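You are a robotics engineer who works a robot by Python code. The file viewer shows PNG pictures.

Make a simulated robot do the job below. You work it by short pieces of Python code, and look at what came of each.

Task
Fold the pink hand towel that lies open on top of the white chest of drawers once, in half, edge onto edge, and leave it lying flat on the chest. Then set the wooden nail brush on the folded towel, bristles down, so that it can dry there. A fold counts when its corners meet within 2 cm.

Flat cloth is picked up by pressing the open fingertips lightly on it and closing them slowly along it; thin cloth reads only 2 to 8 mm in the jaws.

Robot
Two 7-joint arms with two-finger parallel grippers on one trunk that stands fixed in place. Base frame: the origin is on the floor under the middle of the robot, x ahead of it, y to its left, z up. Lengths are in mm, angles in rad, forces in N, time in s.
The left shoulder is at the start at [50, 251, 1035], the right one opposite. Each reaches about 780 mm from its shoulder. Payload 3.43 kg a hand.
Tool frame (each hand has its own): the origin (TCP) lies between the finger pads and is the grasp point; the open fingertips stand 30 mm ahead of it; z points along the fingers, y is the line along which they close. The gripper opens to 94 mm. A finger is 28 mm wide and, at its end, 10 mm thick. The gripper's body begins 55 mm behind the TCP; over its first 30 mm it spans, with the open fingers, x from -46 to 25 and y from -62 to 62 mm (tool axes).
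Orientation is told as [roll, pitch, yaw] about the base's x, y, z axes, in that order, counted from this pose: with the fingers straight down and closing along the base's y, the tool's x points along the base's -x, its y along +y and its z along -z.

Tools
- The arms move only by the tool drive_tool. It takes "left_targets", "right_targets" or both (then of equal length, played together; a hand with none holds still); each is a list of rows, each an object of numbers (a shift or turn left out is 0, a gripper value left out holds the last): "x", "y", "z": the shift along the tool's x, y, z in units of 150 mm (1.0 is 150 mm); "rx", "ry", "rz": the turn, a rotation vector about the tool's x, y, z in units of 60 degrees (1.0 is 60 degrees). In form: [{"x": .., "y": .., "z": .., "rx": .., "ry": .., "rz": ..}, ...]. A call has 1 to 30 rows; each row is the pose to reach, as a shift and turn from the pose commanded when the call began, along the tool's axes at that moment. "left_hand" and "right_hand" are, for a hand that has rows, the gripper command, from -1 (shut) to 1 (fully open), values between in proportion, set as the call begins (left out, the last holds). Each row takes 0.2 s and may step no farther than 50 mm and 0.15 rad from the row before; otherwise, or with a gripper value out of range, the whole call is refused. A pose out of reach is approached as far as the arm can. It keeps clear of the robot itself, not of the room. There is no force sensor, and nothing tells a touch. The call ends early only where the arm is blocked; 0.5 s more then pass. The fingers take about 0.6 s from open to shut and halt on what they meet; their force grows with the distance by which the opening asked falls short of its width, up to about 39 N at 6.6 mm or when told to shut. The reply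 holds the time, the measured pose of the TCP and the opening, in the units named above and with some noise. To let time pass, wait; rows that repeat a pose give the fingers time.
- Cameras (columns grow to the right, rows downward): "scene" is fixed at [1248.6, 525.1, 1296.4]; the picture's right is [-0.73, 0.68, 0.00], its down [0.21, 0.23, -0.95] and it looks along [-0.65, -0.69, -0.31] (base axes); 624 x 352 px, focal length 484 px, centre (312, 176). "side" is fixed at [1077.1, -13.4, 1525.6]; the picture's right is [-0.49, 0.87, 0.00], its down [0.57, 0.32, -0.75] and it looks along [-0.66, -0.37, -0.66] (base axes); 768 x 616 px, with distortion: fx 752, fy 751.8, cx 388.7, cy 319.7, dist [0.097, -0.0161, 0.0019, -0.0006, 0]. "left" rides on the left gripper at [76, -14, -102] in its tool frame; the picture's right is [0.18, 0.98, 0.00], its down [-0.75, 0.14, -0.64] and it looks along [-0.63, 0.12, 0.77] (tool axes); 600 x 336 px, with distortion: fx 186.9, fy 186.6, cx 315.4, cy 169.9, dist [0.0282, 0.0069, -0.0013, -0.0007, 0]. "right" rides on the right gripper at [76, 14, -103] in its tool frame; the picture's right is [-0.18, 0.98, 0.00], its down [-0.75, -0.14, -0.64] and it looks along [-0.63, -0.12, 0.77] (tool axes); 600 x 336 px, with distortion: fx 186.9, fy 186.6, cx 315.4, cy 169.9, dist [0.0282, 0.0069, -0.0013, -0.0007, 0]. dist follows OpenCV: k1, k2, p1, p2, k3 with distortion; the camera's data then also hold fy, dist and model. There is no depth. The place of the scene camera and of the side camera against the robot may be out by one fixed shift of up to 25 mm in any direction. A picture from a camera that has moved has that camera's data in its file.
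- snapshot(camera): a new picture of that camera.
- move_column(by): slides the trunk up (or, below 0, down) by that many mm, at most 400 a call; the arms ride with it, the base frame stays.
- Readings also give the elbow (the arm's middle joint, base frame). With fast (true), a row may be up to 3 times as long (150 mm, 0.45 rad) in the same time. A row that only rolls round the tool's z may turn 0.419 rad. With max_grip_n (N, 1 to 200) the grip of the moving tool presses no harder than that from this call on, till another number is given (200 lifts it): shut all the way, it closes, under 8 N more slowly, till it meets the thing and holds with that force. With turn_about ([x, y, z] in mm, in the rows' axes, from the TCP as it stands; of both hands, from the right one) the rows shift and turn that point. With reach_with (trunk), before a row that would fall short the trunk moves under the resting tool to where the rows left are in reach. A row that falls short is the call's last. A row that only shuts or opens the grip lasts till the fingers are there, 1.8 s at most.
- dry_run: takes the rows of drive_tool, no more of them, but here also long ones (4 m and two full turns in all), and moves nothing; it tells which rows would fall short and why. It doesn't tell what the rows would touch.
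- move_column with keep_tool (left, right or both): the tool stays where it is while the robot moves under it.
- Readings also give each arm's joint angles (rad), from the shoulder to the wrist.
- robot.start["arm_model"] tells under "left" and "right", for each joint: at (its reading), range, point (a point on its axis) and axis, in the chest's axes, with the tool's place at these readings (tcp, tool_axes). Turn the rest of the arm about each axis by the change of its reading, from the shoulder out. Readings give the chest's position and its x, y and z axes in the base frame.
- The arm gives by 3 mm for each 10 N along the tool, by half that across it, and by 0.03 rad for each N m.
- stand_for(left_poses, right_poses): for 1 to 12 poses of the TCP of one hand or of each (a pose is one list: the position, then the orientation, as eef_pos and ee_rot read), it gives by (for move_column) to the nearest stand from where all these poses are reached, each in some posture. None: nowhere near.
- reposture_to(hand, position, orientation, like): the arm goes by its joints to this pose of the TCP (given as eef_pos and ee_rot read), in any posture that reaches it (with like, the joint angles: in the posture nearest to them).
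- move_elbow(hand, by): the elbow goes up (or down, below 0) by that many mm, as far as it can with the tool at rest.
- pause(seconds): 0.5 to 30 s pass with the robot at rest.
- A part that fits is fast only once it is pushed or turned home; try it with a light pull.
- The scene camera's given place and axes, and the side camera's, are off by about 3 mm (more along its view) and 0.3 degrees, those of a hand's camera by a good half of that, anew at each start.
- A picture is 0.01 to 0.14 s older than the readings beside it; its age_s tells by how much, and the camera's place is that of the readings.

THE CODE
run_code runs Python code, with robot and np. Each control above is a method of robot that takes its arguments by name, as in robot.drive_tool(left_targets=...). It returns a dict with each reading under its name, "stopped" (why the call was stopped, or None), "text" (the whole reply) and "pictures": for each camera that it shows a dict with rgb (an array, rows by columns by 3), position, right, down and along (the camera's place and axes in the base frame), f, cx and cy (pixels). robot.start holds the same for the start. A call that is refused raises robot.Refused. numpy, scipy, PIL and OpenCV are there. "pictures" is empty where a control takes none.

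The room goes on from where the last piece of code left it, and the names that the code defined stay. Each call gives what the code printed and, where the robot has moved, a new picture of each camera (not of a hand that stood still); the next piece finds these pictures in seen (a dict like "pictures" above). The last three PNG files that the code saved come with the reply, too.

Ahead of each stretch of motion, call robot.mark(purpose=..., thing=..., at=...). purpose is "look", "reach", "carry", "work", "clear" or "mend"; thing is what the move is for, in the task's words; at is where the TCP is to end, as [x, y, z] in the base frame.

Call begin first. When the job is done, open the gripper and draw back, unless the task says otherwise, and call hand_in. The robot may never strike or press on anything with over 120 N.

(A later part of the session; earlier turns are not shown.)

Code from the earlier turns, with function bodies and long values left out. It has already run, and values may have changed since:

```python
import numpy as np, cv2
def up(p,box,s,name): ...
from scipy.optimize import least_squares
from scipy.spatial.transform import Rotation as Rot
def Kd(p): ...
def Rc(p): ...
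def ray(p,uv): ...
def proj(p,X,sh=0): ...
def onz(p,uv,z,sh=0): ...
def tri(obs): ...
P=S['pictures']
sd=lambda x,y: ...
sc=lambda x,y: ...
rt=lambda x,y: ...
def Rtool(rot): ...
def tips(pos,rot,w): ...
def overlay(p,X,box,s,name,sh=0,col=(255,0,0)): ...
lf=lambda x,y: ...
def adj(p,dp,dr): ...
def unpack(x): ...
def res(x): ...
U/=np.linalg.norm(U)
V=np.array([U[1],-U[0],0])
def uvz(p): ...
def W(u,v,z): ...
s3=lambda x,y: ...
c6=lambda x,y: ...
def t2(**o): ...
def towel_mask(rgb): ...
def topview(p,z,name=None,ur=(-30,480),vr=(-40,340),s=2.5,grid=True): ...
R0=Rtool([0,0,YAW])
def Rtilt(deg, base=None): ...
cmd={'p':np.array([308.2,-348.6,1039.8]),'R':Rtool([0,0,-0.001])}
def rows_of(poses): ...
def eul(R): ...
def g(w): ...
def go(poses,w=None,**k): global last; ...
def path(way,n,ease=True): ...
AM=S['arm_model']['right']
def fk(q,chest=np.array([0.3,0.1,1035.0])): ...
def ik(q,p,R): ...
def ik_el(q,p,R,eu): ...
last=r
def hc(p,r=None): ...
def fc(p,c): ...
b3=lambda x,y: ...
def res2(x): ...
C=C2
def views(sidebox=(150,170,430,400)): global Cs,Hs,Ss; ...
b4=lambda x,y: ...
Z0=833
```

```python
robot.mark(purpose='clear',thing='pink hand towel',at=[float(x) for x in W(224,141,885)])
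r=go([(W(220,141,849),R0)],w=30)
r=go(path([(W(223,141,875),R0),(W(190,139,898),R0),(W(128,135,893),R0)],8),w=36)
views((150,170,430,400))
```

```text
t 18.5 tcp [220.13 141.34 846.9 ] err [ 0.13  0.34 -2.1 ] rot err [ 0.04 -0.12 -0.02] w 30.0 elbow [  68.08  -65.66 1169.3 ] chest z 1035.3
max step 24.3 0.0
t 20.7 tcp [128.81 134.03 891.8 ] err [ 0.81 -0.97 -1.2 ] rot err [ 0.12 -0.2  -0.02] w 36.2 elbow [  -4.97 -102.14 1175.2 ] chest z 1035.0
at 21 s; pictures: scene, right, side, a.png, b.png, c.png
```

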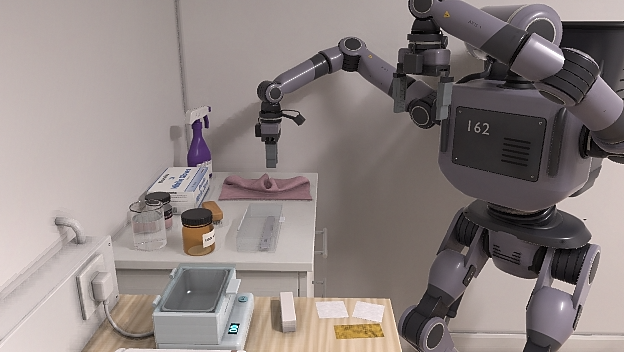

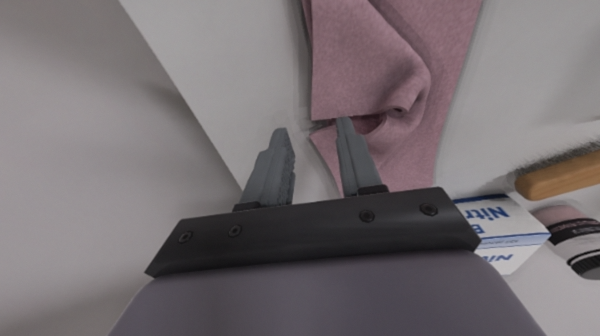

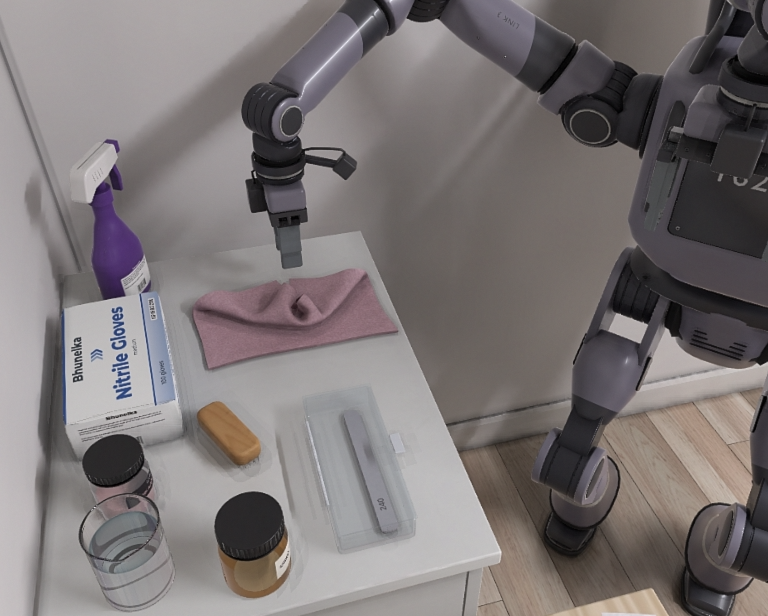

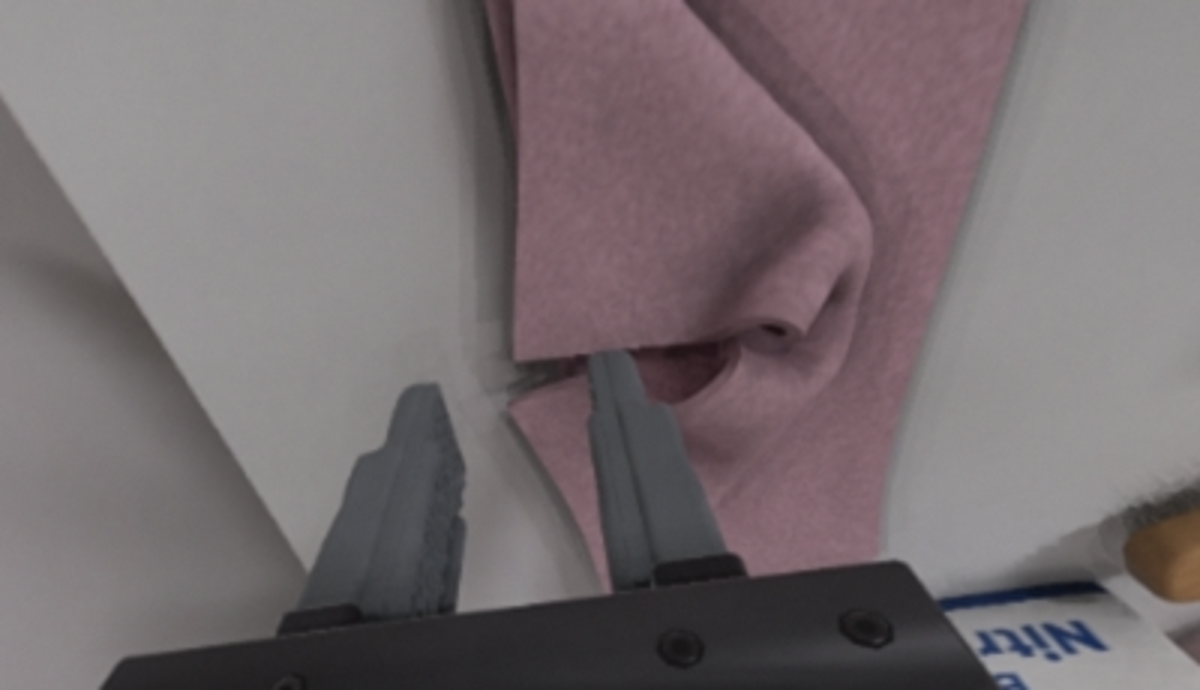

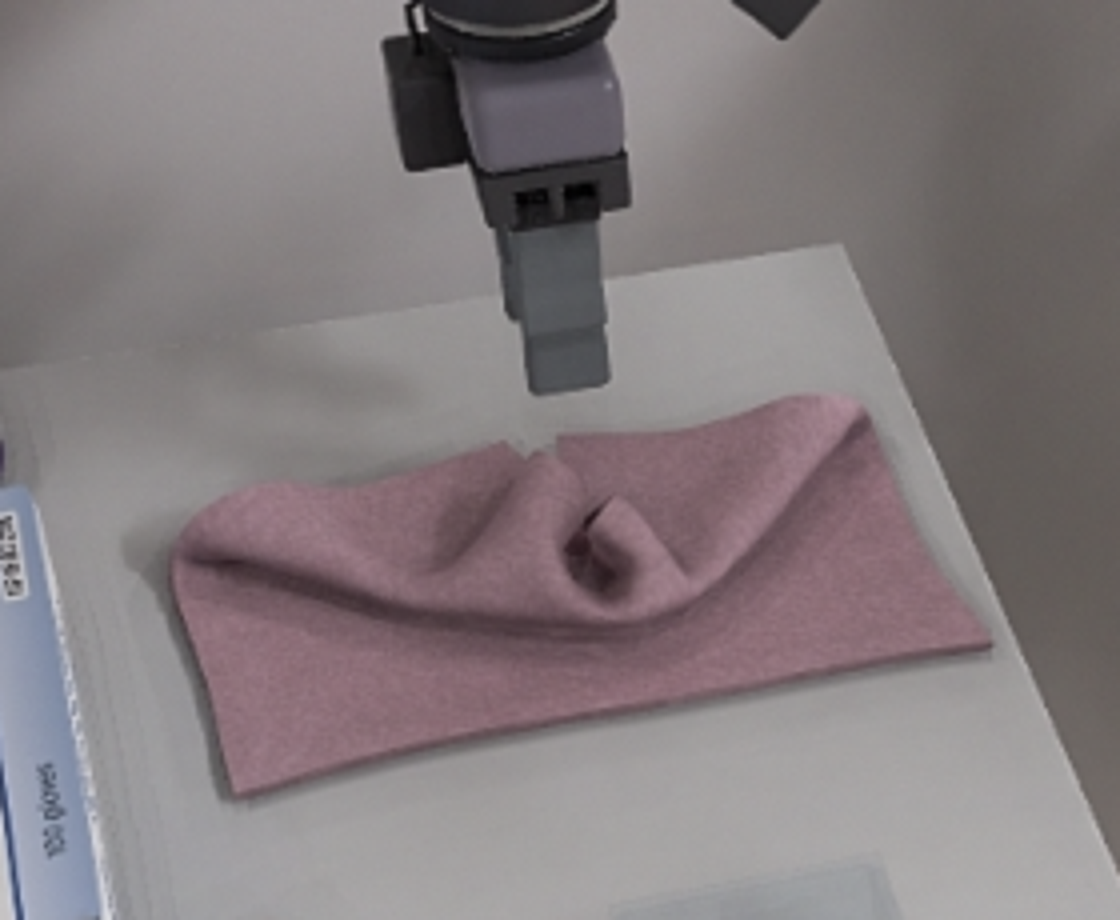

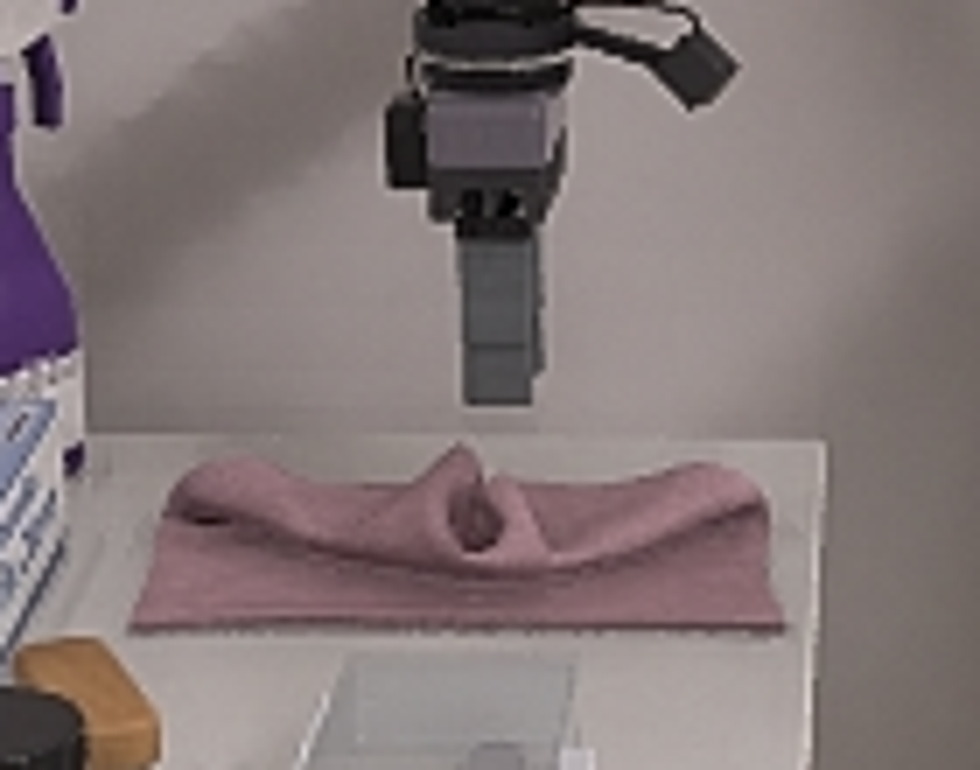

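```python
a3=lambda x,y:(140+x/3-.5,y/3-.5)
c7=lambda x,y:(200+x/7-.5,110+y/7-.5)
def tt(*o):
    Xx,e=tri(o);return uvz(Xx),e
print('A',tt((Hs,a3(514,361)),(Ss,b4(557,435))))
print('D',tt((Hs,a3(507,406)),(Ss,b4(505,441))))
print('curl',tt((Hs,a3(803,333)),(Ss,b4(612,497))))
print('peak',tt((Cs,c7(462,442)),(Ss,b4(540,451))))
topview(Hs,812,'a.png',ur=(50,330),vr=(-20,320),s=3)
topview(Ss,812,'b.png',ur=(50,330),vr=(-20,320),s=3)
up(Hs,(270,0,450,200),6,'c.png')
```

```text
A (array([125.88, 137.97, 818.72]), [array([ 0. , -0.1]), array([-0.1, -0. ])])
D (array([119.5 , 156.28, 814.73]), [array([-0.1,  0.3]), array([0.1, 0.1])])
curl (array([204.28, 130.29, 849.27]), [array([ 0.2, -0.6]), array([-0.3, -0.1])])
peak (array([173.11, 148.83, 850.1 ]), [array([-0.2,  0.1]), array([ 0.4, -0.3])])
at 21 s; pictures: a.png, b.png, c.png
```

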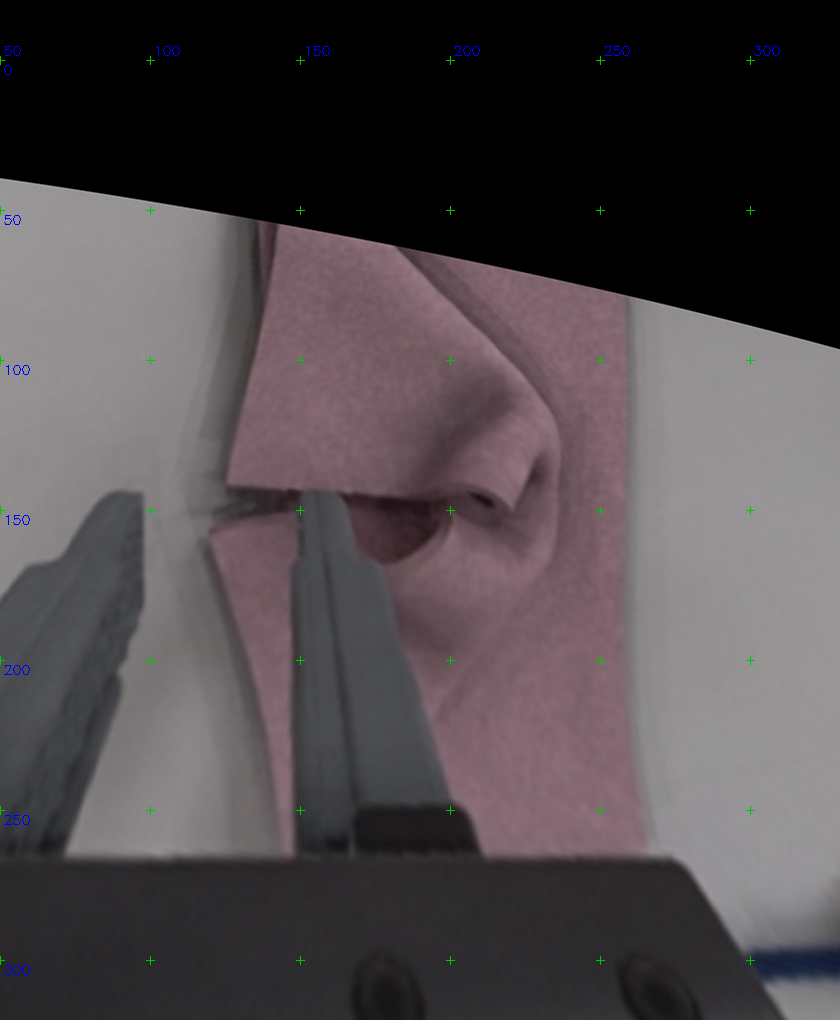

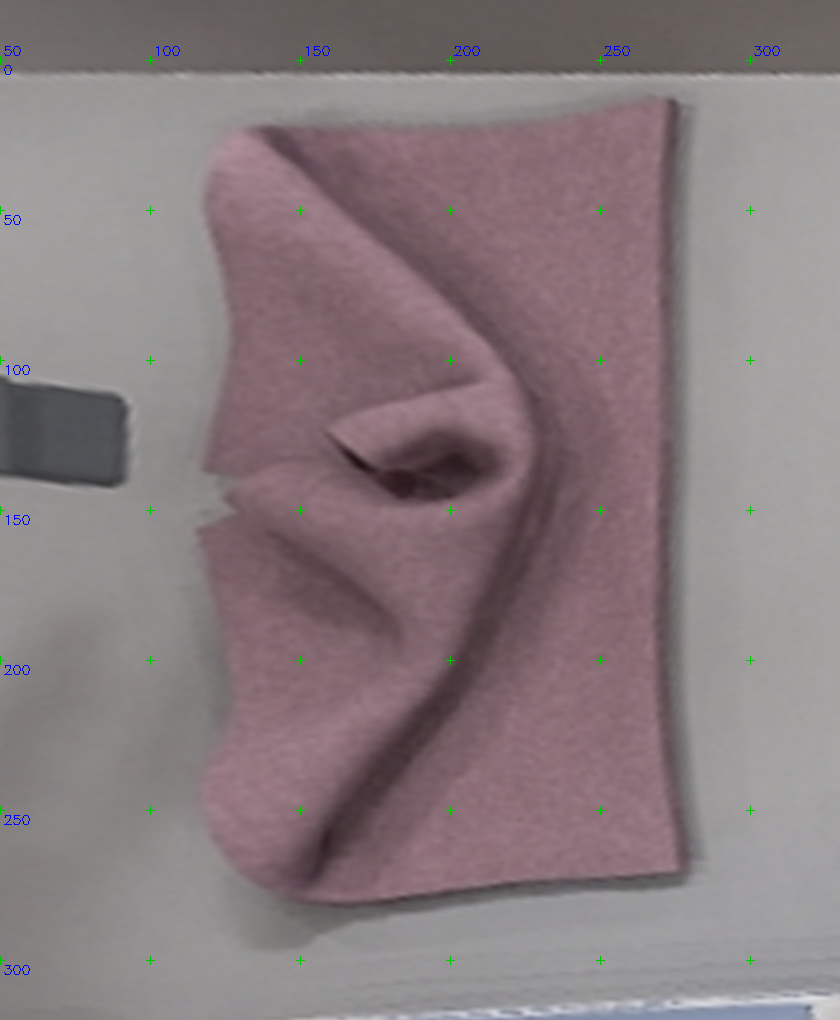

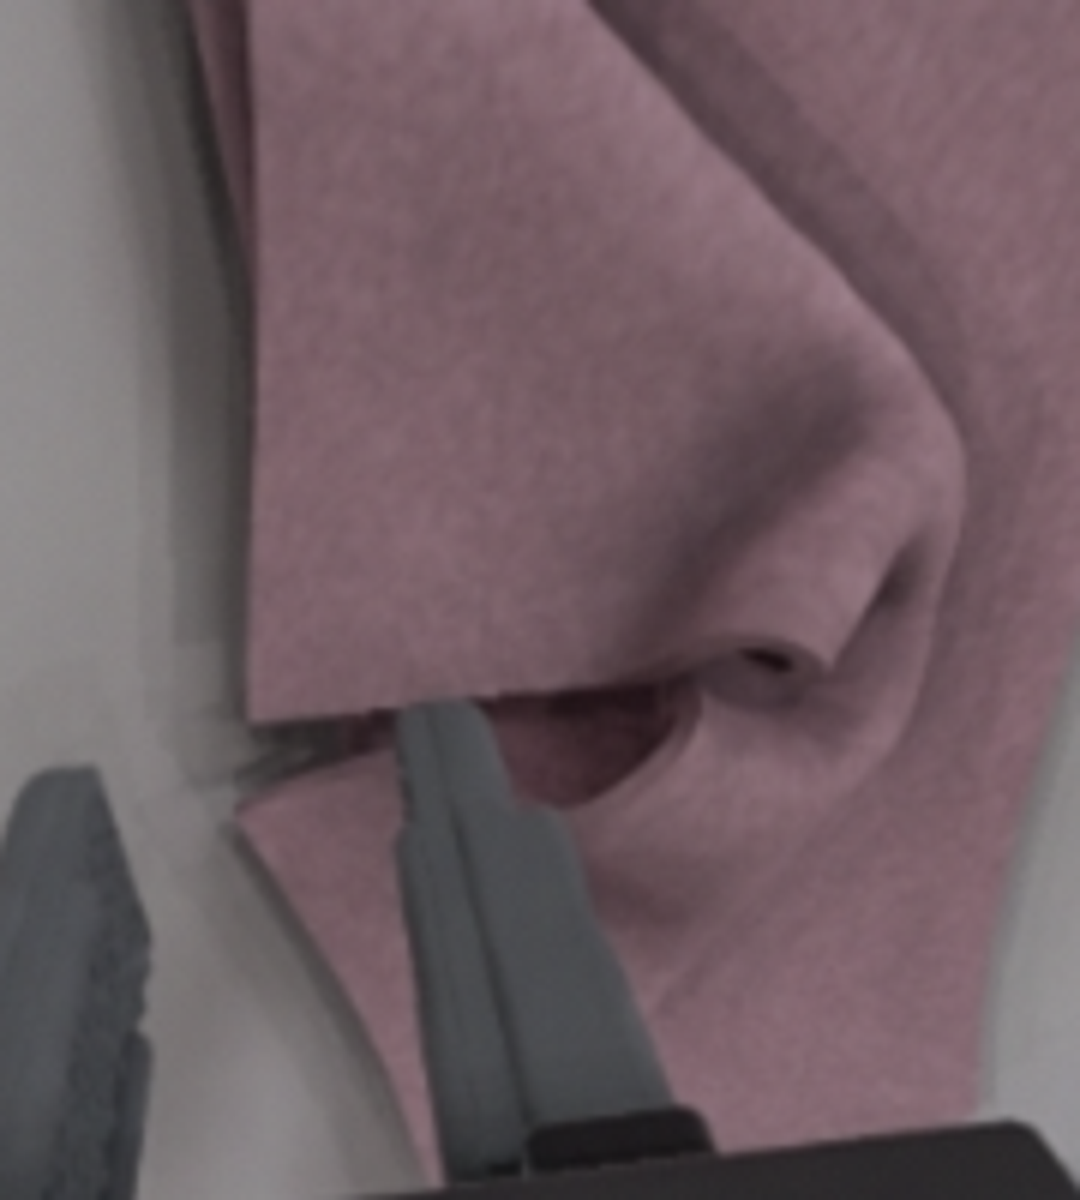

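```python
Zv=np.array([0,0,1.])
def dirv(a): a=np.radians(a); return np.cos(a)*U+np.sin(a)*V    # heading in the chest frame, 0=+u, 90=+v
def Rh(head,tilt):
    # tool y along heading when upright; tilt>0 swings the fingers toward the heading
    y=dirv(head);t=np.radians(tilt)
    z=-Zv*np.cos(t)+y*np.sin(t); y2=y*np.cos(t)+Zv*np.sin(t)
    return np.column_stack([np.cross(y2,z),y2,z])
def TP(u,v,z,R): return (W(u,v,z)-30*R[:,2],R)   # pose from the fingertip centre
print(np.abs(Rh(0,0)-R0).max())
def sim(ps,q=None,every=1):
    q=np.array(last['right_joint angles']) if q is None else q
    for i,(p,R) in enumerate(ps):
        q=ik(q,p,R);t,Rr,pp_,ax=fk(q)
        if i%every==0 or i==len(ps)-1: print('tip',uvz(t+30*Rr[:,2]),'wrist',uvz(pp_[5]),'el',uvz(pp_[3]),q)
    return q
seq=[TP(120,130,850,Rh(0,20)),TP(112,126,820,Rh(0,45)),TP(143,126,817,Rh(0,45)),TP(160,110,865,Rh(-15,30)),TP(195,80,885,Rh(-45,0)),TP(230,48,860,Rh(-75,-25)),TP(252,26,820,Rh(-90,-45))]
sim(seq)
print(robot.dry_run(right_targets=rows_of(seq))['text'])
```

```text
1.1102230246251565e-16
tip [120. 130. 850.] wrist [  44.76  129.95 1056.73] el [ -68.51 -125.16 1130.21] [ 0.18  1.93 -0.54  1.46  2.31 -1.14  0.36]
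tip [112. 126. 820.] wrist [-43.55 125.95 975.58] el [ -95.61 -137.43 1081.54] [ 0.68  1.81 -1.17  1.32  2.76 -1.11 -0.12]
tip [143. 126. 817.] wrist [-12.55 125.95 972.57] el [ -91.9  -131.67 1075.75] [ 0.67  1.78 -1.11  1.38  2.7  -1.04 -0.03]
tip [160. 110. 865.] wrist [  53.74  138.42 1055.53] el [ -80.22 -117.05 1065.48] [ 0.62  1.7  -0.68  1.42  2.19 -1.39  0.23]
tip [195.  80. 885.] wrist [ 194.97   79.96 1105.  ] el [-12.69 -70.86 972.96] [ 0.7   1.25 -0.26  1.71  1.37 -2.06  0.23]
tip [230.  48. 860.] wrist [ 254.02  -41.83 1059.38] el [-17.2  -75.19 966.46] [ 0.62  1.26 -0.41  2.17  1.03 -1.96  0.05]
tip [252.  26. 820.] wrist [ 251.95 -129.57  975.55] el [-33.1  -88.78 955.9 ] [ 0.39  1.29 -0.58  2.45  0.49 -1.78  0.08]
every row is in reach
at 21 s; pictures: scene, side
```

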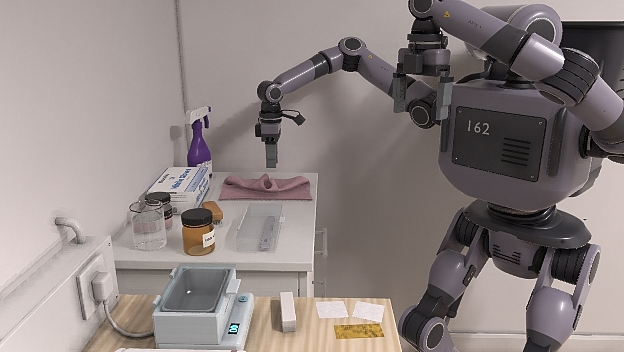

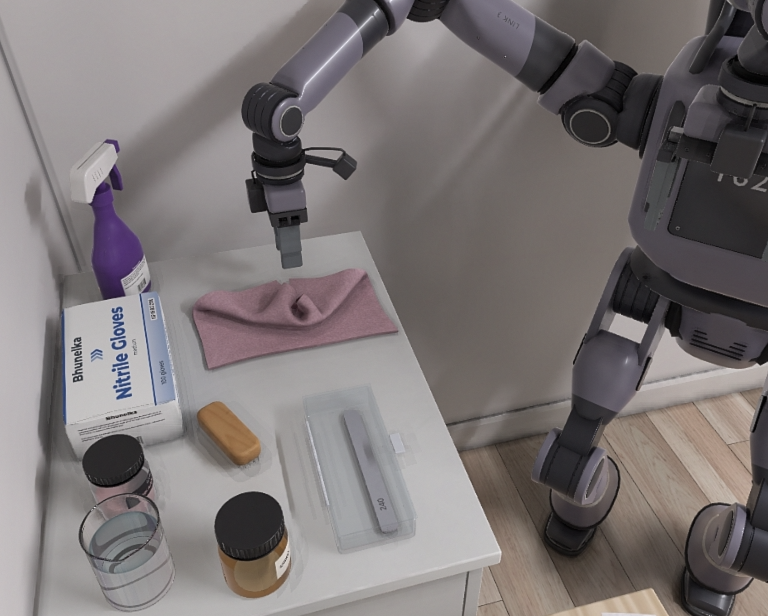

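```python
lim=np.array(AM['range'])
def postures(p,R,n=150,seed=0):
    rg=np.random.default_rng(seed);out=[]
    for i in range(n):
        q=ik(rg.uniform(lim[:,0],lim[:,1]),p,R); q=(q+np.pi)%(2*np.pi)-np.pi
        t,Rr,ps,ax=fk(q)
        if np.linalg.norm(t-p)<.5 and np.abs(Rr-R).max()<.01 and (q>lim[:,0]).all() and (q<lim[:,1]).all():
            out.append((uvz(ps[3]),q))
    return out
print(last['right_joint angles'])
for hd,tl in[(0,45),(12,40)]:
    p,R=TP(135,126,817,Rh(hd,tl));print(hd,tl)
    q=ik(np.array(last['right_joint angles']),p,R)
    for eu in(-60,-40,-20,0,20):
        q=ik_el(q,p,R,eu);print('  up',uvz(fk(q)[2][3]),q)
    o=postures(p,R,200)
    for e,q in sorted(o,key=lambda a:a[0][2]):
        if e[0]>-40: print(e,q)
```

```text
[-0.276, 2.133, -0.201, 1.471, 2.213, -1.185, 0.572]
0 45
  up [ -60.   -115.14 1126.28] [ 0.01  1.93 -0.78  1.37  3.14 -1.01 -0.32]
  up [ -40.   -105.98 1143.27] [-0.17  2.   -0.74  1.37  3.33 -1.02 -0.45]
  up [ -20.    -97.52 1155.25] [-0.31  2.07 -0.73  1.37  3.49 -1.04 -0.55]
  up [   0.    -89.58 1163.45] [-0.42  2.13 -0.74  1.37  3.64 -1.08 -0.64]
  up [  20.    -82.07 1168.51] [-0.52  2.19 -0.76  1.37  3.78 -1.12 -0.72]
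[  -2.8  -134.16  848.83] [ 0.14  0.83  0.83  1.37 -1.82  1.94 -2.79]
[ -26.49 -140.46  861.68] [ 0.03  0.9   0.79  1.37  1.46 -1.84  0.37]
[ -36.83 -142.93  869.03] [-0.03  0.93  0.77  1.37 -1.62  1.79 -2.77]
[ 204.01  -35.1  1055.75] [1.67 0.47 1.86 1.37 1.82 1.94 2.14]
[ 141.3   -44.77 1139.72] [-1.05  2.51 -1.01  1.37  1.32  1.54  2.14]
[ 128.55  -47.95 1148.09] [2.15 0.67 2.17 1.37 1.25 1.48 2.15]
[ -16.67  -96.13 1156.81] [2.81 1.06 2.41 1.37 0.38 1.05 2.57]
[  96.43  -56.83 1162.79] [2.29 0.75 2.25 1.37 1.08 1.36 2.21]
[  -0.78  -89.85 1163.14] [-0.42  2.13 -0.74  1.37  0.5   1.08  2.5 ]
[  25.92  -79.93 1169.46] [-0.55  2.21 -0.77  1.37 -2.47 -1.14 -0.74]
[  28.15  -79.1  1169.7 ] [-0.56  2.22 -0.77  1.37  0.69  1.14  2.39]
[  38.94  -75.32 1170.71] [-0.6   2.25 -0.79  1.37 -2.39 -1.17 -0.79]
12 40
  up [ -60.   -130.17 1154.92] [ 0.09  2.03 -0.87  1.56  3.13 -0.76 -0.14]
  up [ -40.   -121.87 1170.62] [-0.07  2.1  -0.84  1.56  3.33 -0.77 -0.29]
  up [ -20.   -114.04 1182.21] [-0.19  2.16 -0.82  1.56  3.51 -0.79 -0.41]
  up [   0.   -106.61 1190.54] [-0.29  2.21 -0.82  1.56  3.67 -0.83 -0.52]
  up [  20.    -99.49 1196.09] [-0.39  2.27 -0.83  1.56  3.81 -0.87 -0.61]
[  22.57 -142.26  825.51] [ 0.19  0.71  0.9   1.56  1.09 -1.98  0.54]
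[  20.72 -142.8   826.02] [ 0.18  0.71  0.9   1.56  1.1  -1.98  0.54]
[ -11.51 -151.7   838.59] [ 0.04  0.8   0.86  1.56 -1.89  1.85 -2.55]
[ -19.63 -153.81  842.92] [ 0.    0.82  0.85  1.56 -1.85  1.82 -2.54]
[ -29.67 -156.37  848.98] [-0.04  0.85  0.84  1.56  1.34 -1.78  0.62]
[ -35.68 -157.83  853.05] [-0.07  0.87  0.83  1.56  1.36 -1.75  0.62]
[ 241.95  -46.47 1037.52] [ 1.59  0.34  1.75  1.56 -1.15 -1.94 -0.86]
[ 235.87  -45.48 1062.36] [1.69 0.36 1.81 1.56 1.88 1.85 2.24]
[ 157.79  -58.24 1168.2 ] [2.19 0.54 2.11 1.56 1.38 1.35 2.22]
[ -28.68 -117.36 1177.58] [-0.14  2.13 -0.83  1.56  0.29  0.78  2.78]
[ -13.69 -111.63 1185.12] [2.92 0.97 2.32 1.56 0.42 0.8  2.7 ]
[  -7.57 -109.35 1187.7 ] [2.89 0.95 2.32 1.56 0.47 0.81 2.66]
[   6.71 -104.16 1192.65] [-0.33  2.23 -0.83  1.56  0.57  0.84  2.59]
[   8.34 -103.57 1193.13] [2.81 0.91 2.32 1.56 0.59 0.85 2.59]
[  91.51  -76.38 1196.28] [-0.68  2.44 -0.91  1.56 -2.07 -1.09 -0.83]
[  23.48  -98.26 1196.75] [2.74 0.87 2.31 1.56 0.69 0.88 2.52]
[  25.38  -97.63 1197.15] [-0.41  2.28 -0.84  1.56 -2.44 -0.89 -0.63]
[  25.51  -97.59 1197.17] [-0.41  2.28 -0.84  1.56 -2.44 -0.89 -0.63]
[  39.1   -92.98 1199.05] [ 2.67  0.83  2.29  1.56 -2.36 -0.92 -0.68]
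[  40.49  -92.51 1199.19] [-0.48  2.32 -0.85  1.56 -2.35 -0.93 -0.68]
[  44.25  -91.24 1199.44] [2.65 0.81 2.29 1.56 0.82 0.94 2.44]
[  64.63  -84.66 1199.68] [-0.58  2.38 -0.87  1.56 -2.21 -1.   -0.76]
[  56.54  -87.25 1199.89] [-0.54  2.36 -0.86  1.56 -2.26 -0.97 -0.74]
at 21 s; pictures: none, as the robot has not moved
```

```python
# room corner (vertical line) from both fixed cameras
def vline(obs):
    A=np.zeros((2,2));b=np.zeros(2)
    for p,uv in obs:
        o,v=ray(p,uv);v=v[:2]/np.linalg.norm(v[:2]);M=np.eye(2)-np.outer(v,v);A+=M;b+=M@o[:2]
    return uvz(np.r_[np.linalg.solve(A,b),0])
print('room corner',vline([(C['side'],s3(125,450)),(C['side'],s3(8,110)),(C['scene'],c6(272,200)),(C['scene'],c6(255,20))]))
cr=C['right']
print('wall foot',uvz(onz(cr,rt(515,63),0)),[uvz(onz(C['side'],uv,0))[0].round() for uv in [(420+115/3,340+333/3),(420+340/3,340+295/3),(420+680/3,340+217/3),(420+960/3,340+156/3)]])
fk0=fk
def best(p,R,dz,q):
    p=p-np.array([0,0,dz])
    def f(q):
        t,Rr,ps,ax=fk0(q)
        return np.r_[t-p,Rot.from_matrix(R@Rr.T).as_rotvec()*300,(q[4]-2.82)*100]
    s=least_squares(f,q);return uvz(fk0(s.x)[2][3])+[0,0,dz],uvz(fk0(s.x)[2][5])+[0,0,dz],s.x,s.cost
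q=np.array(last['right_joint angles'])
for dz in(-250,-120,0,180):
    for hd,tl in[(0,45),(0,35),(0,28),(12,35),(35,40),(60,40)]:
        e,w,qq,c=best(*TP(135,126 if hd<30 else 170,817,Rh(hd,tl)),dz,q);print(dz,hd,tl,'el',e,'wr',w,qq,round(c,1))
```

```text
room corner [-92.08 450.15   0.  ]
wall foot [-111.72  109.04    0.  ] [np.float64(-111.0), np.float64(-98.0), np.float64(-102.0), np.float64(-103.0)]
-250 0 45 el [ -68.71 -154.81  926.04] wr [-20.56 125.95 972.57] [ 0.28  2.09 -0.39  1.17  2.82 -1.5   0.26] 0.0
-250 0 35 el [ -42.28 -155.45  958.34] wr [  8.82 125.95 997.22] [ 0.13  2.21 -0.36  1.15  2.82 -1.51  0.25] 0.0
-250 0 28 el [ -20.81 -155.91  977.99] wr [  31.72  125.95 1011.25] [ 0.04  2.3  -0.36  1.15  2.82 -1.52  0.24] 0.0
-250 12 35 el [ -51.42 -180.75  971.16] wr [ 11.58  99.71 997.22] [ 0.24  2.28 -0.47  1.31  2.82 -1.34  0.43] 0.0
-250 35 40 el [ -48.43 -191.74  981.91] wr [ 19.19  88.84 985.53] [ 0.25  2.34 -0.54  1.41  2.82 -1.01  0.75] 0.0
-250 60 40 el [  -5.71 -228.69 1031.6 ] wr [ 64.33  47.5  985.52] [ 0.18  2.59 -0.63  1.65  2.82 -0.68  1.2 ] 0.0
-120 0 45 el [ -86.15 -150.92 1021.04] wr [-20.55 125.95 972.57] [ 0.41  1.99 -0.75  1.37  2.82 -1.22  0.07] 0.0
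-120 0 35 el [ -59.8  -147.43 1059.4 ] wr [  8.82 125.95 997.22] [ 0.18  2.11 -0.62  1.4   2.82 -1.19  0.1 ] 0.0
-120 0 28 el [ -36.95 -145.03 1083.11] wr [  31.73  125.95 1011.25] [ 0.05  2.2  -0.57  1.42  2.82 -1.17  0.12] 0.0
-120 12 35 el [ -66.14 -167.62 1073.39] wr [ 11.59  99.71 997.22] [ 0.27  2.18 -0.72  1.54  2.82 -1.01  0.28] 0.0
-120 35 40 el [ -64.03 -171.12 1079.34] wr [ 19.19  88.84 985.53] [ 0.27  2.21 -0.75  1.61  2.82 -0.68  0.6 ] 0.0
-120 60 40 el [ -11.66 -186.22 1136.89] wr [ 64.33  47.5  985.52] [ 0.08  2.45 -0.75  1.85  2.82 -0.29  1.1 ] 0.0
0 0 45 el [ -86.24 -128.98 1090.93] wr [-20.55 125.95 972.58] [ 0.46  1.82 -0.99  1.37  2.82 -1.04 -0.12] 0.0
0 0 35 el [ -61.7  -119.34 1132.01] wr [  8.83 125.95 997.22] [ 0.06  1.94 -0.71  1.43  2.82 -0.95 -0.05] 0.0
0 0 28 el [ -38.5  -112.6  1157.79] wr [  31.73  125.95 1011.26] [-0.11  2.04 -0.61  1.47  2.82 -0.91 -0.  ] 0.0
0 12 35 el [ -69.68 -134.34 1145.28] wr [ 11.59  99.72 997.22] [ 0.19  2.   -0.84  1.57  2.82 -0.76  0.12] 0.0
0 35 40 el [ -72.07 -135.41 1142.67] wr [ 19.19  88.85 985.53] [ 0.21  1.99 -0.87  1.63  2.82 -0.45  0.44] 0.0
0 60 40 el [ -19.58 -127.02 1199.56] wr [ 64.33  47.5  985.52] [-0.11  2.21 -0.75  1.87  2.82  0.01  0.98] 0.0
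180 0 45 el [ -52.91  -99.53 1149.82] wr [-20.55 125.96 972.58] [ 0.26  1.39 -0.97  1.    2.82 -0.97 -0.4 ] 0.0
180 0 35 el [ -41.93  -83.32 1189.41] wr [  8.83 125.96 997.23] [-1.87  1.69  1.03  1.14  2.82 -0.8  -0.29] 0.0
180 0 28 el [ -24.61  -70.37 1215.2 ] wr [  31.73  125.96 1011.26] [-1.3   1.77  0.37  1.21  2.82 -0.71 -0.2 ] 0.0
180 12 35 el [ -57.21  -94.26 1199.58] wr [ 11.59  99.72 997.22] [-1.6   1.63  0.76  1.29  2.82 -0.6  -0.12] 0.0
180 35 40 el [ -65.38 -102.88 1184.01] wr [ 19.2   88.85 985.54] [ 0.23  1.51 -1.01  1.33  2.82 -0.32  0.15] 0.0
180 60 40 el [ -38.32  -79.54 1223.5 ] wr [ 64.34  47.5  985.53] [-1.04  1.74  0.06  1.57  2.82  0.2   0.69] 0.0
at 21 s; pictures: none, as the robot has not moved
```

```python
print('room corner',vline([(C['side'],s3(125,450)),(C['side'],s3(8,110)),(C['right'],(100-.5,604/4-.5)),(C['right'],(127,134)),(C['right'],(0,203))]))
print('room corner',vline([(C['side'],s3(125,450)),(C['right'],(127,134))]),vline([(C['side'],s3(8,110)),(C['right'],(2,202))]))
E=np.array(last['right_elbow'])
overlay(Cs,[E,E+45*Zv,E-45*Zv,E+45*V,E-45*V],(300,10,420,100),8,'a.png')
up(P['right'],(0,60,180,260),5,'b.png')
```

```text
room corner [-121.99  456.05    0.  ]
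room corner [-119.14  456.29    0.  ] [-127.31  456.35    0.  ]
at 21 s; pictures: a.png, b.png
```

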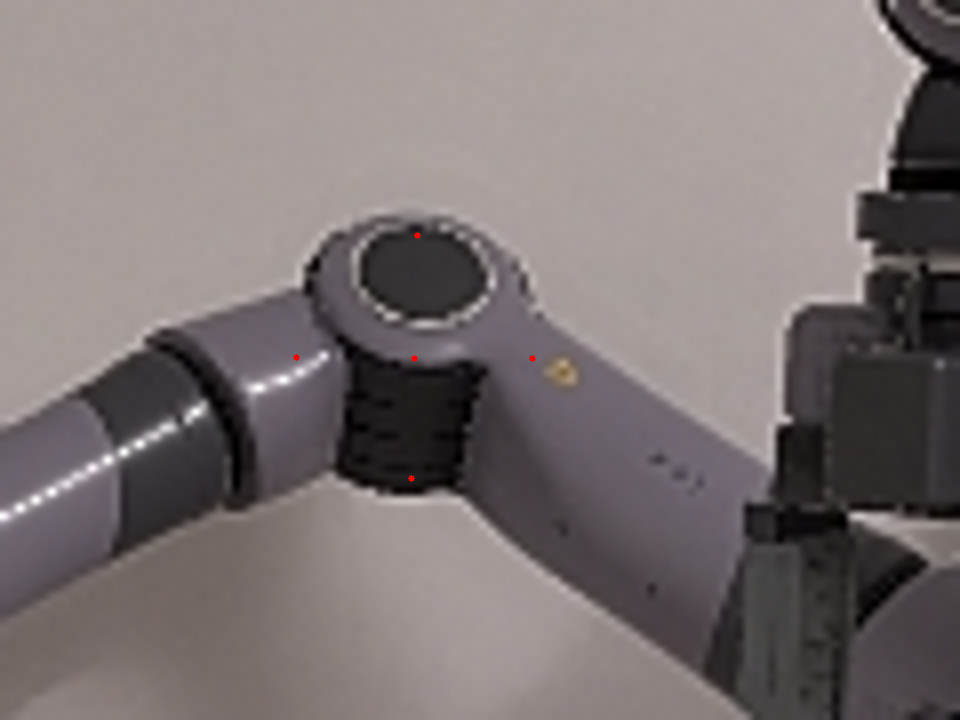

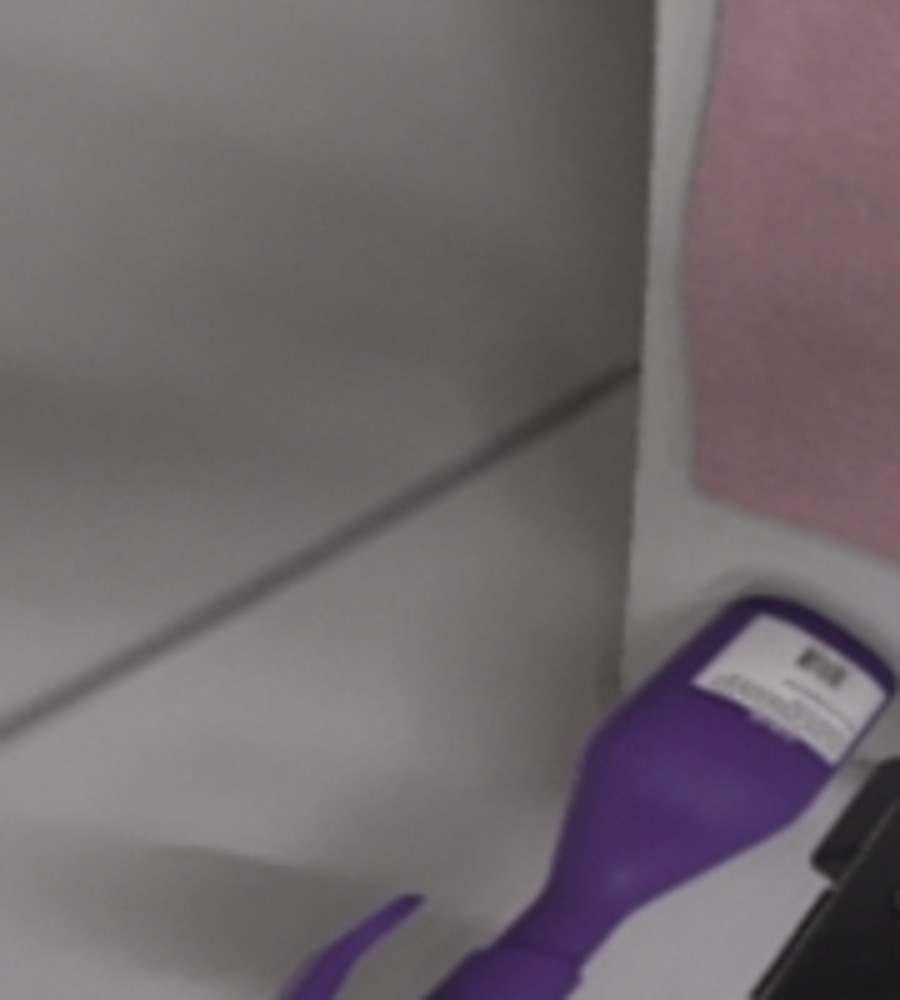

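```python
RA=Rh(0,28)
pA,_=TP(126,125,842,RA)
q0=np.array(last['right_joint angles'])
e,w,qA,c=best(pA,RA,0,q0);print(e,w,qA)
for s in np.linspace(0,1,5):
    t,Rr,ps,ax=fk(q0+(qA-q0)*s);print('tip',uvz(t+30*Rr[:,2]),'el',uvz(ps[3]))
robot.mark(purpose='reach',thing='pink hand towel: front corner that lies turned back',at=[float(x) for x in TP(148,125,820,RA)[0]])
r=robot.reposture_to(hand='right',position=[float(x) for x in pA],orientation=[float(x) for x in eul(RA)],like=[float(x) for x in qA])
last=r;cmd['p']=pA.copy();cmd['R']=RA.copy()
print(r['stopped'],uvz(r['right_eef_pos'])-uvz(pA),uvz(r['right_elbow']),r['right_joint angles'])
views()
```

```text
[ -42.48 -122.92 1168.99] [  22.73  124.95 1036.26] [-0.03  2.08 -0.65  1.47  2.82 -0.97  0.01]
tip [128.94 134.5  861.71] el [  -5.07 -101.88 1179.04]
tip [129.03 126.17 853.67] el [ -14.8  -107.23 1177.54]
tip [129.39 121.77 848.12] el [ -24.32 -112.54 1175.35]
tip [128.78 121.45 844.46] el [ -33.56 -117.78 1172.49]
tip [126. 125. 842.] el [ -42.48 -122.92 1168.99]
None [-2.    0.29 -0.79] [ -58.98 -128.89 1148.9 ] [0.108, 2.0, -0.663, 1.466, 2.653, -1.005, 0.115]
at 22 s; pictures: scene, right, side, a.png, b.png, c.png
```

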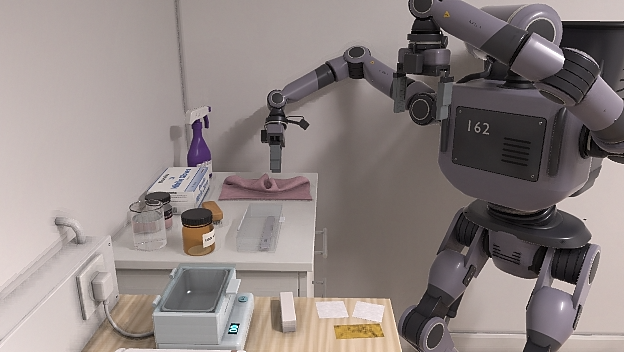

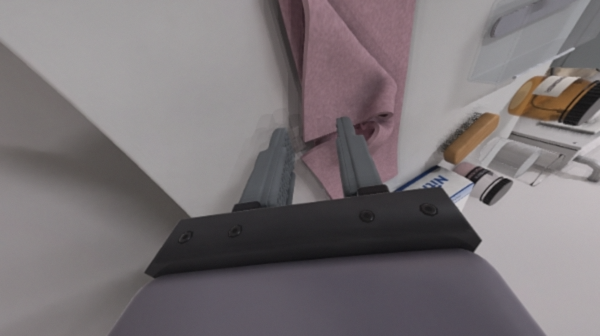

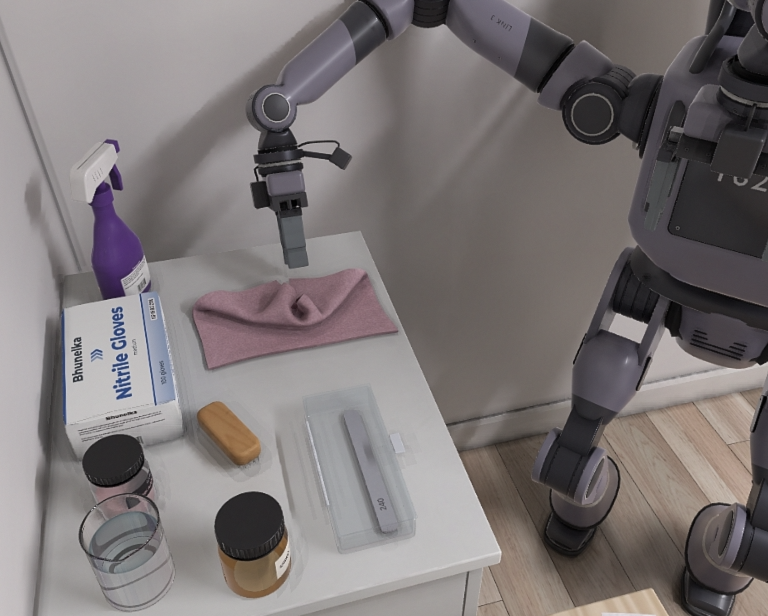

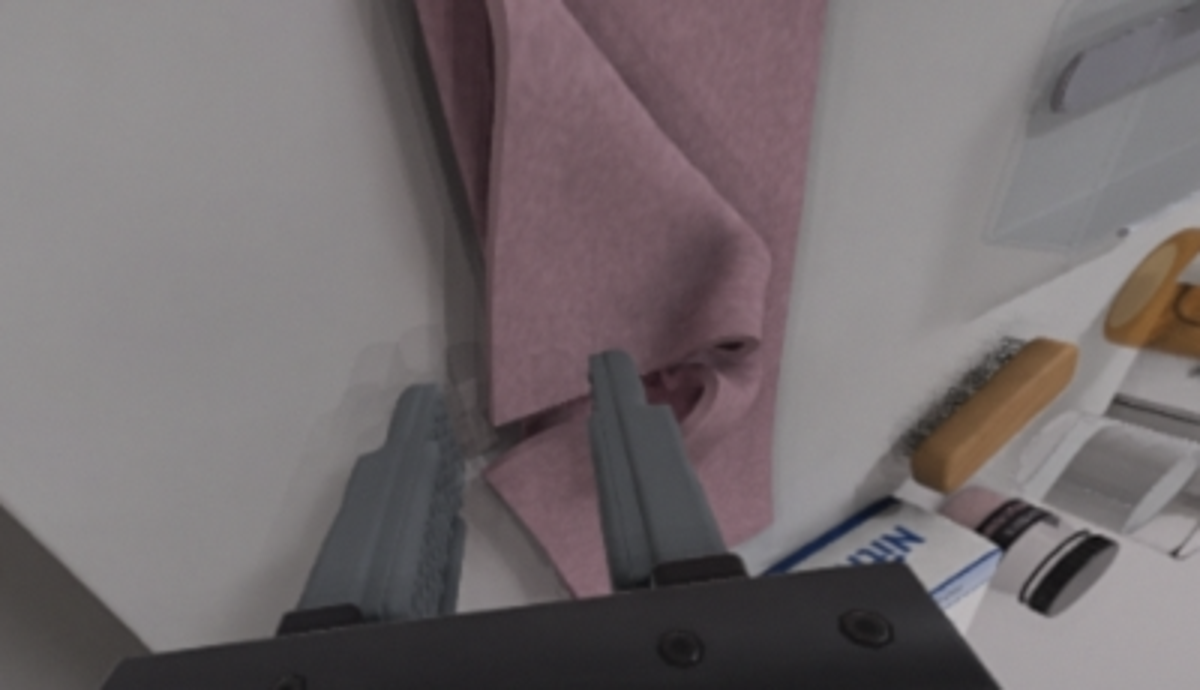

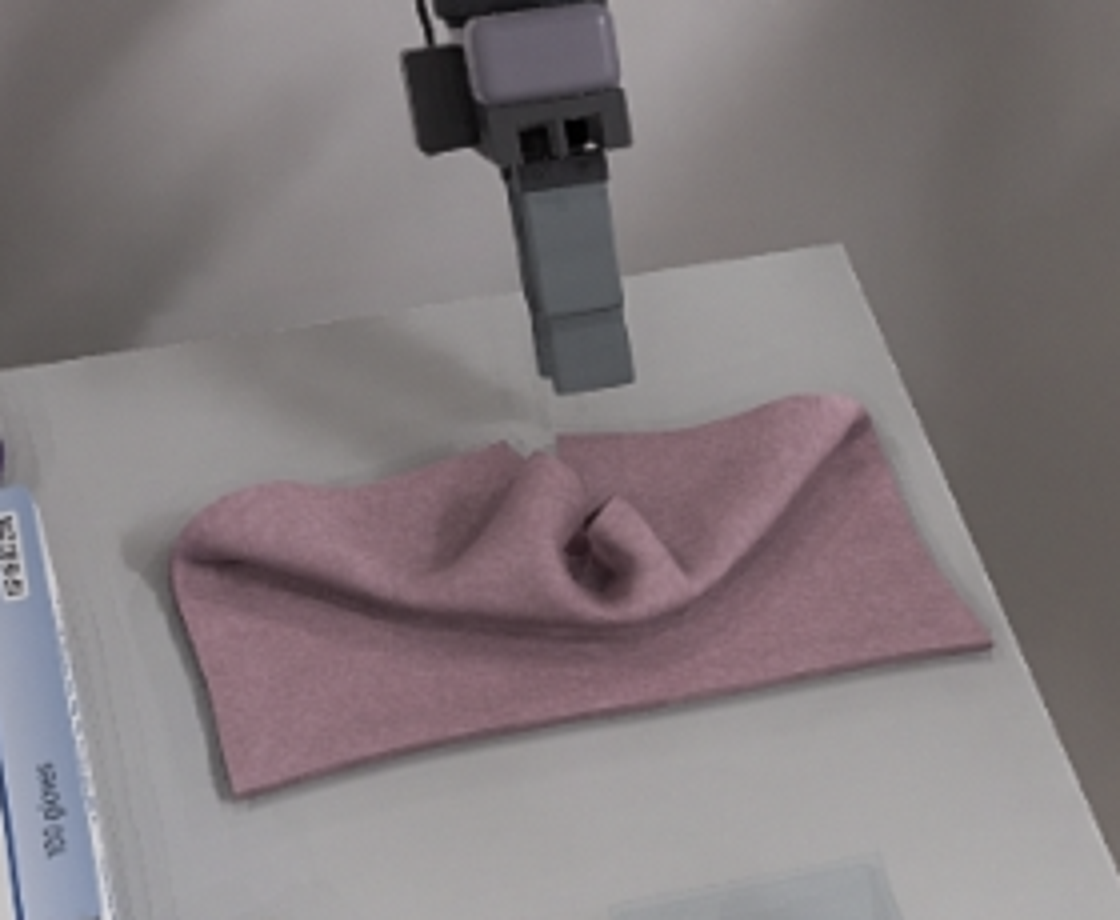

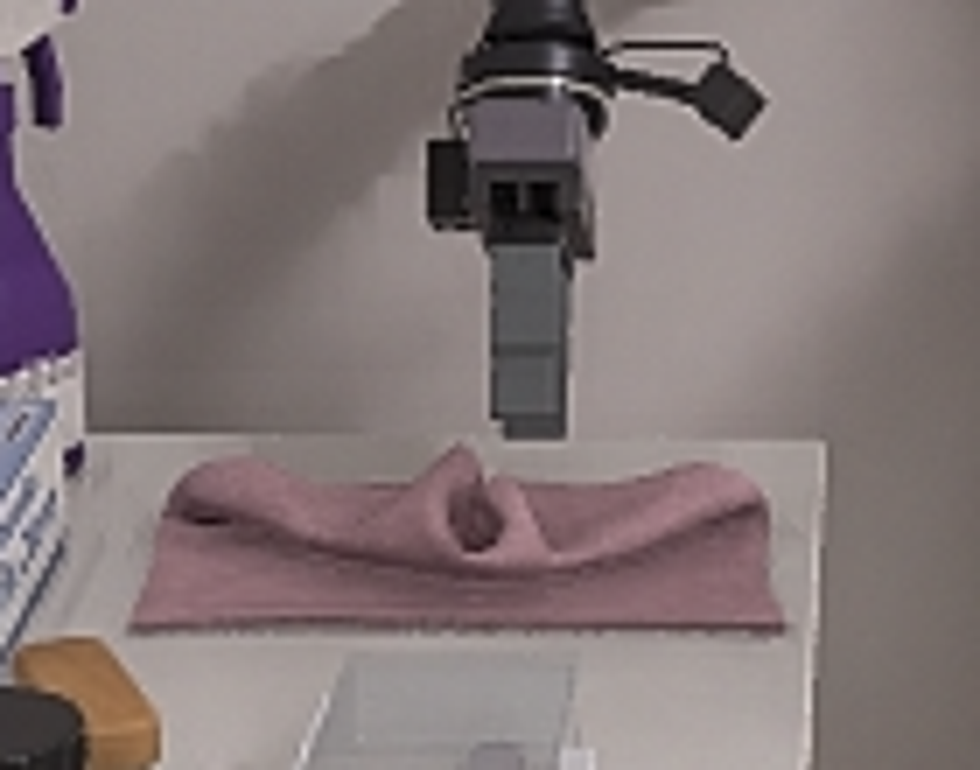

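```python
print('A',tt((Hs,a3(497,427)),(Ss,b4(557,435))))
print('D',tt((Hs,a3(486,474)),(Ss,b4(505,441))))
r=robot.move_elbow(hand='right',by=18);last=r
print(r['stopped'],uvz(r['right_eef_pos'])-uvz(pA),uvz(r['right_elbow']),r['right_joint angles'])
```

```text
A (array([126.04, 138.59, 819.31]), [array([-0. , -0.9]), array([-0.5, -0.2])])
D (array([119.51, 156.59, 815.04]), [array([-0. , -0.1]), array([-0.1, -0. ])])
None [-2.07 -0.06 -0.69] [ -51.36 -125.6  1162.6 ] [0.017, 2.053, -0.653, 1.466, 2.758, -0.981, 0.049]
at 23 s; pictures: scene, side
```

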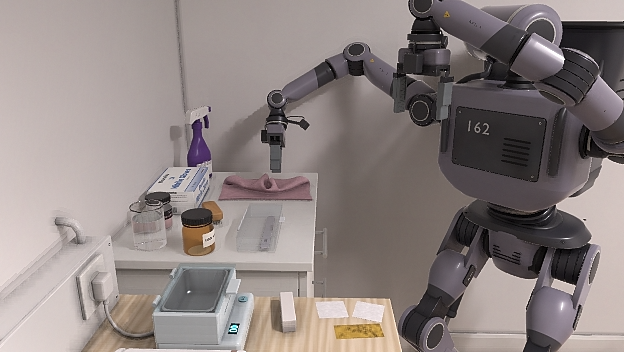

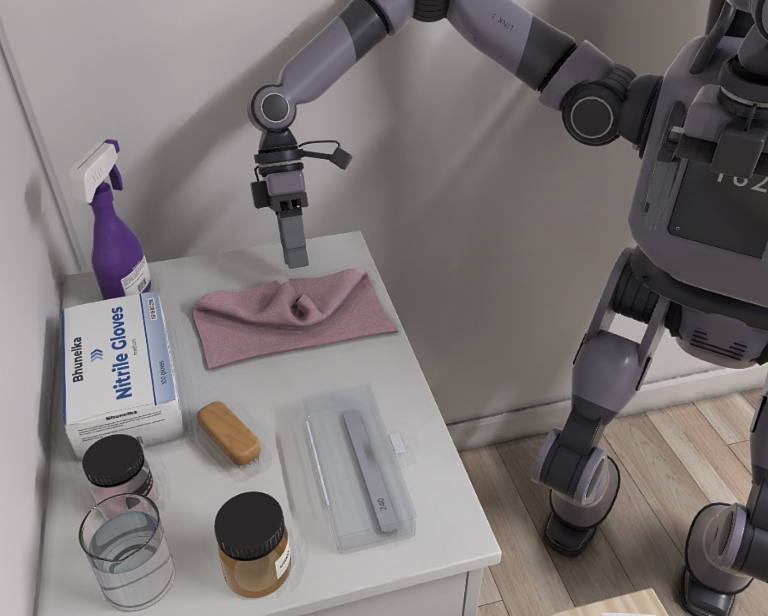

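```python
r=go(path([TP(135,126,823,RA),TP(142,126,817,RA),TP(150,126,817,RA)],5))
print(r['right_joint angles'])
views()
up(Hs,(240,60,420,210),6,'a.png')
```

```text
max step 10.1 0.0
t 24.0 tcp [136.99 126.22 843.1 ] err [ 1.07  0.22 -0.39] rot err [ 0.01 -0.01 -0.13] w 36.2 elbow [ -59.19 -116.59 1126.6 ] chest z 1035.1
[0.028, 1.925, -0.552, 1.485, 2.548, -0.949, 0.208]
at 24 s; pictures: scene, right, side, b.png, c.png, a.png
```

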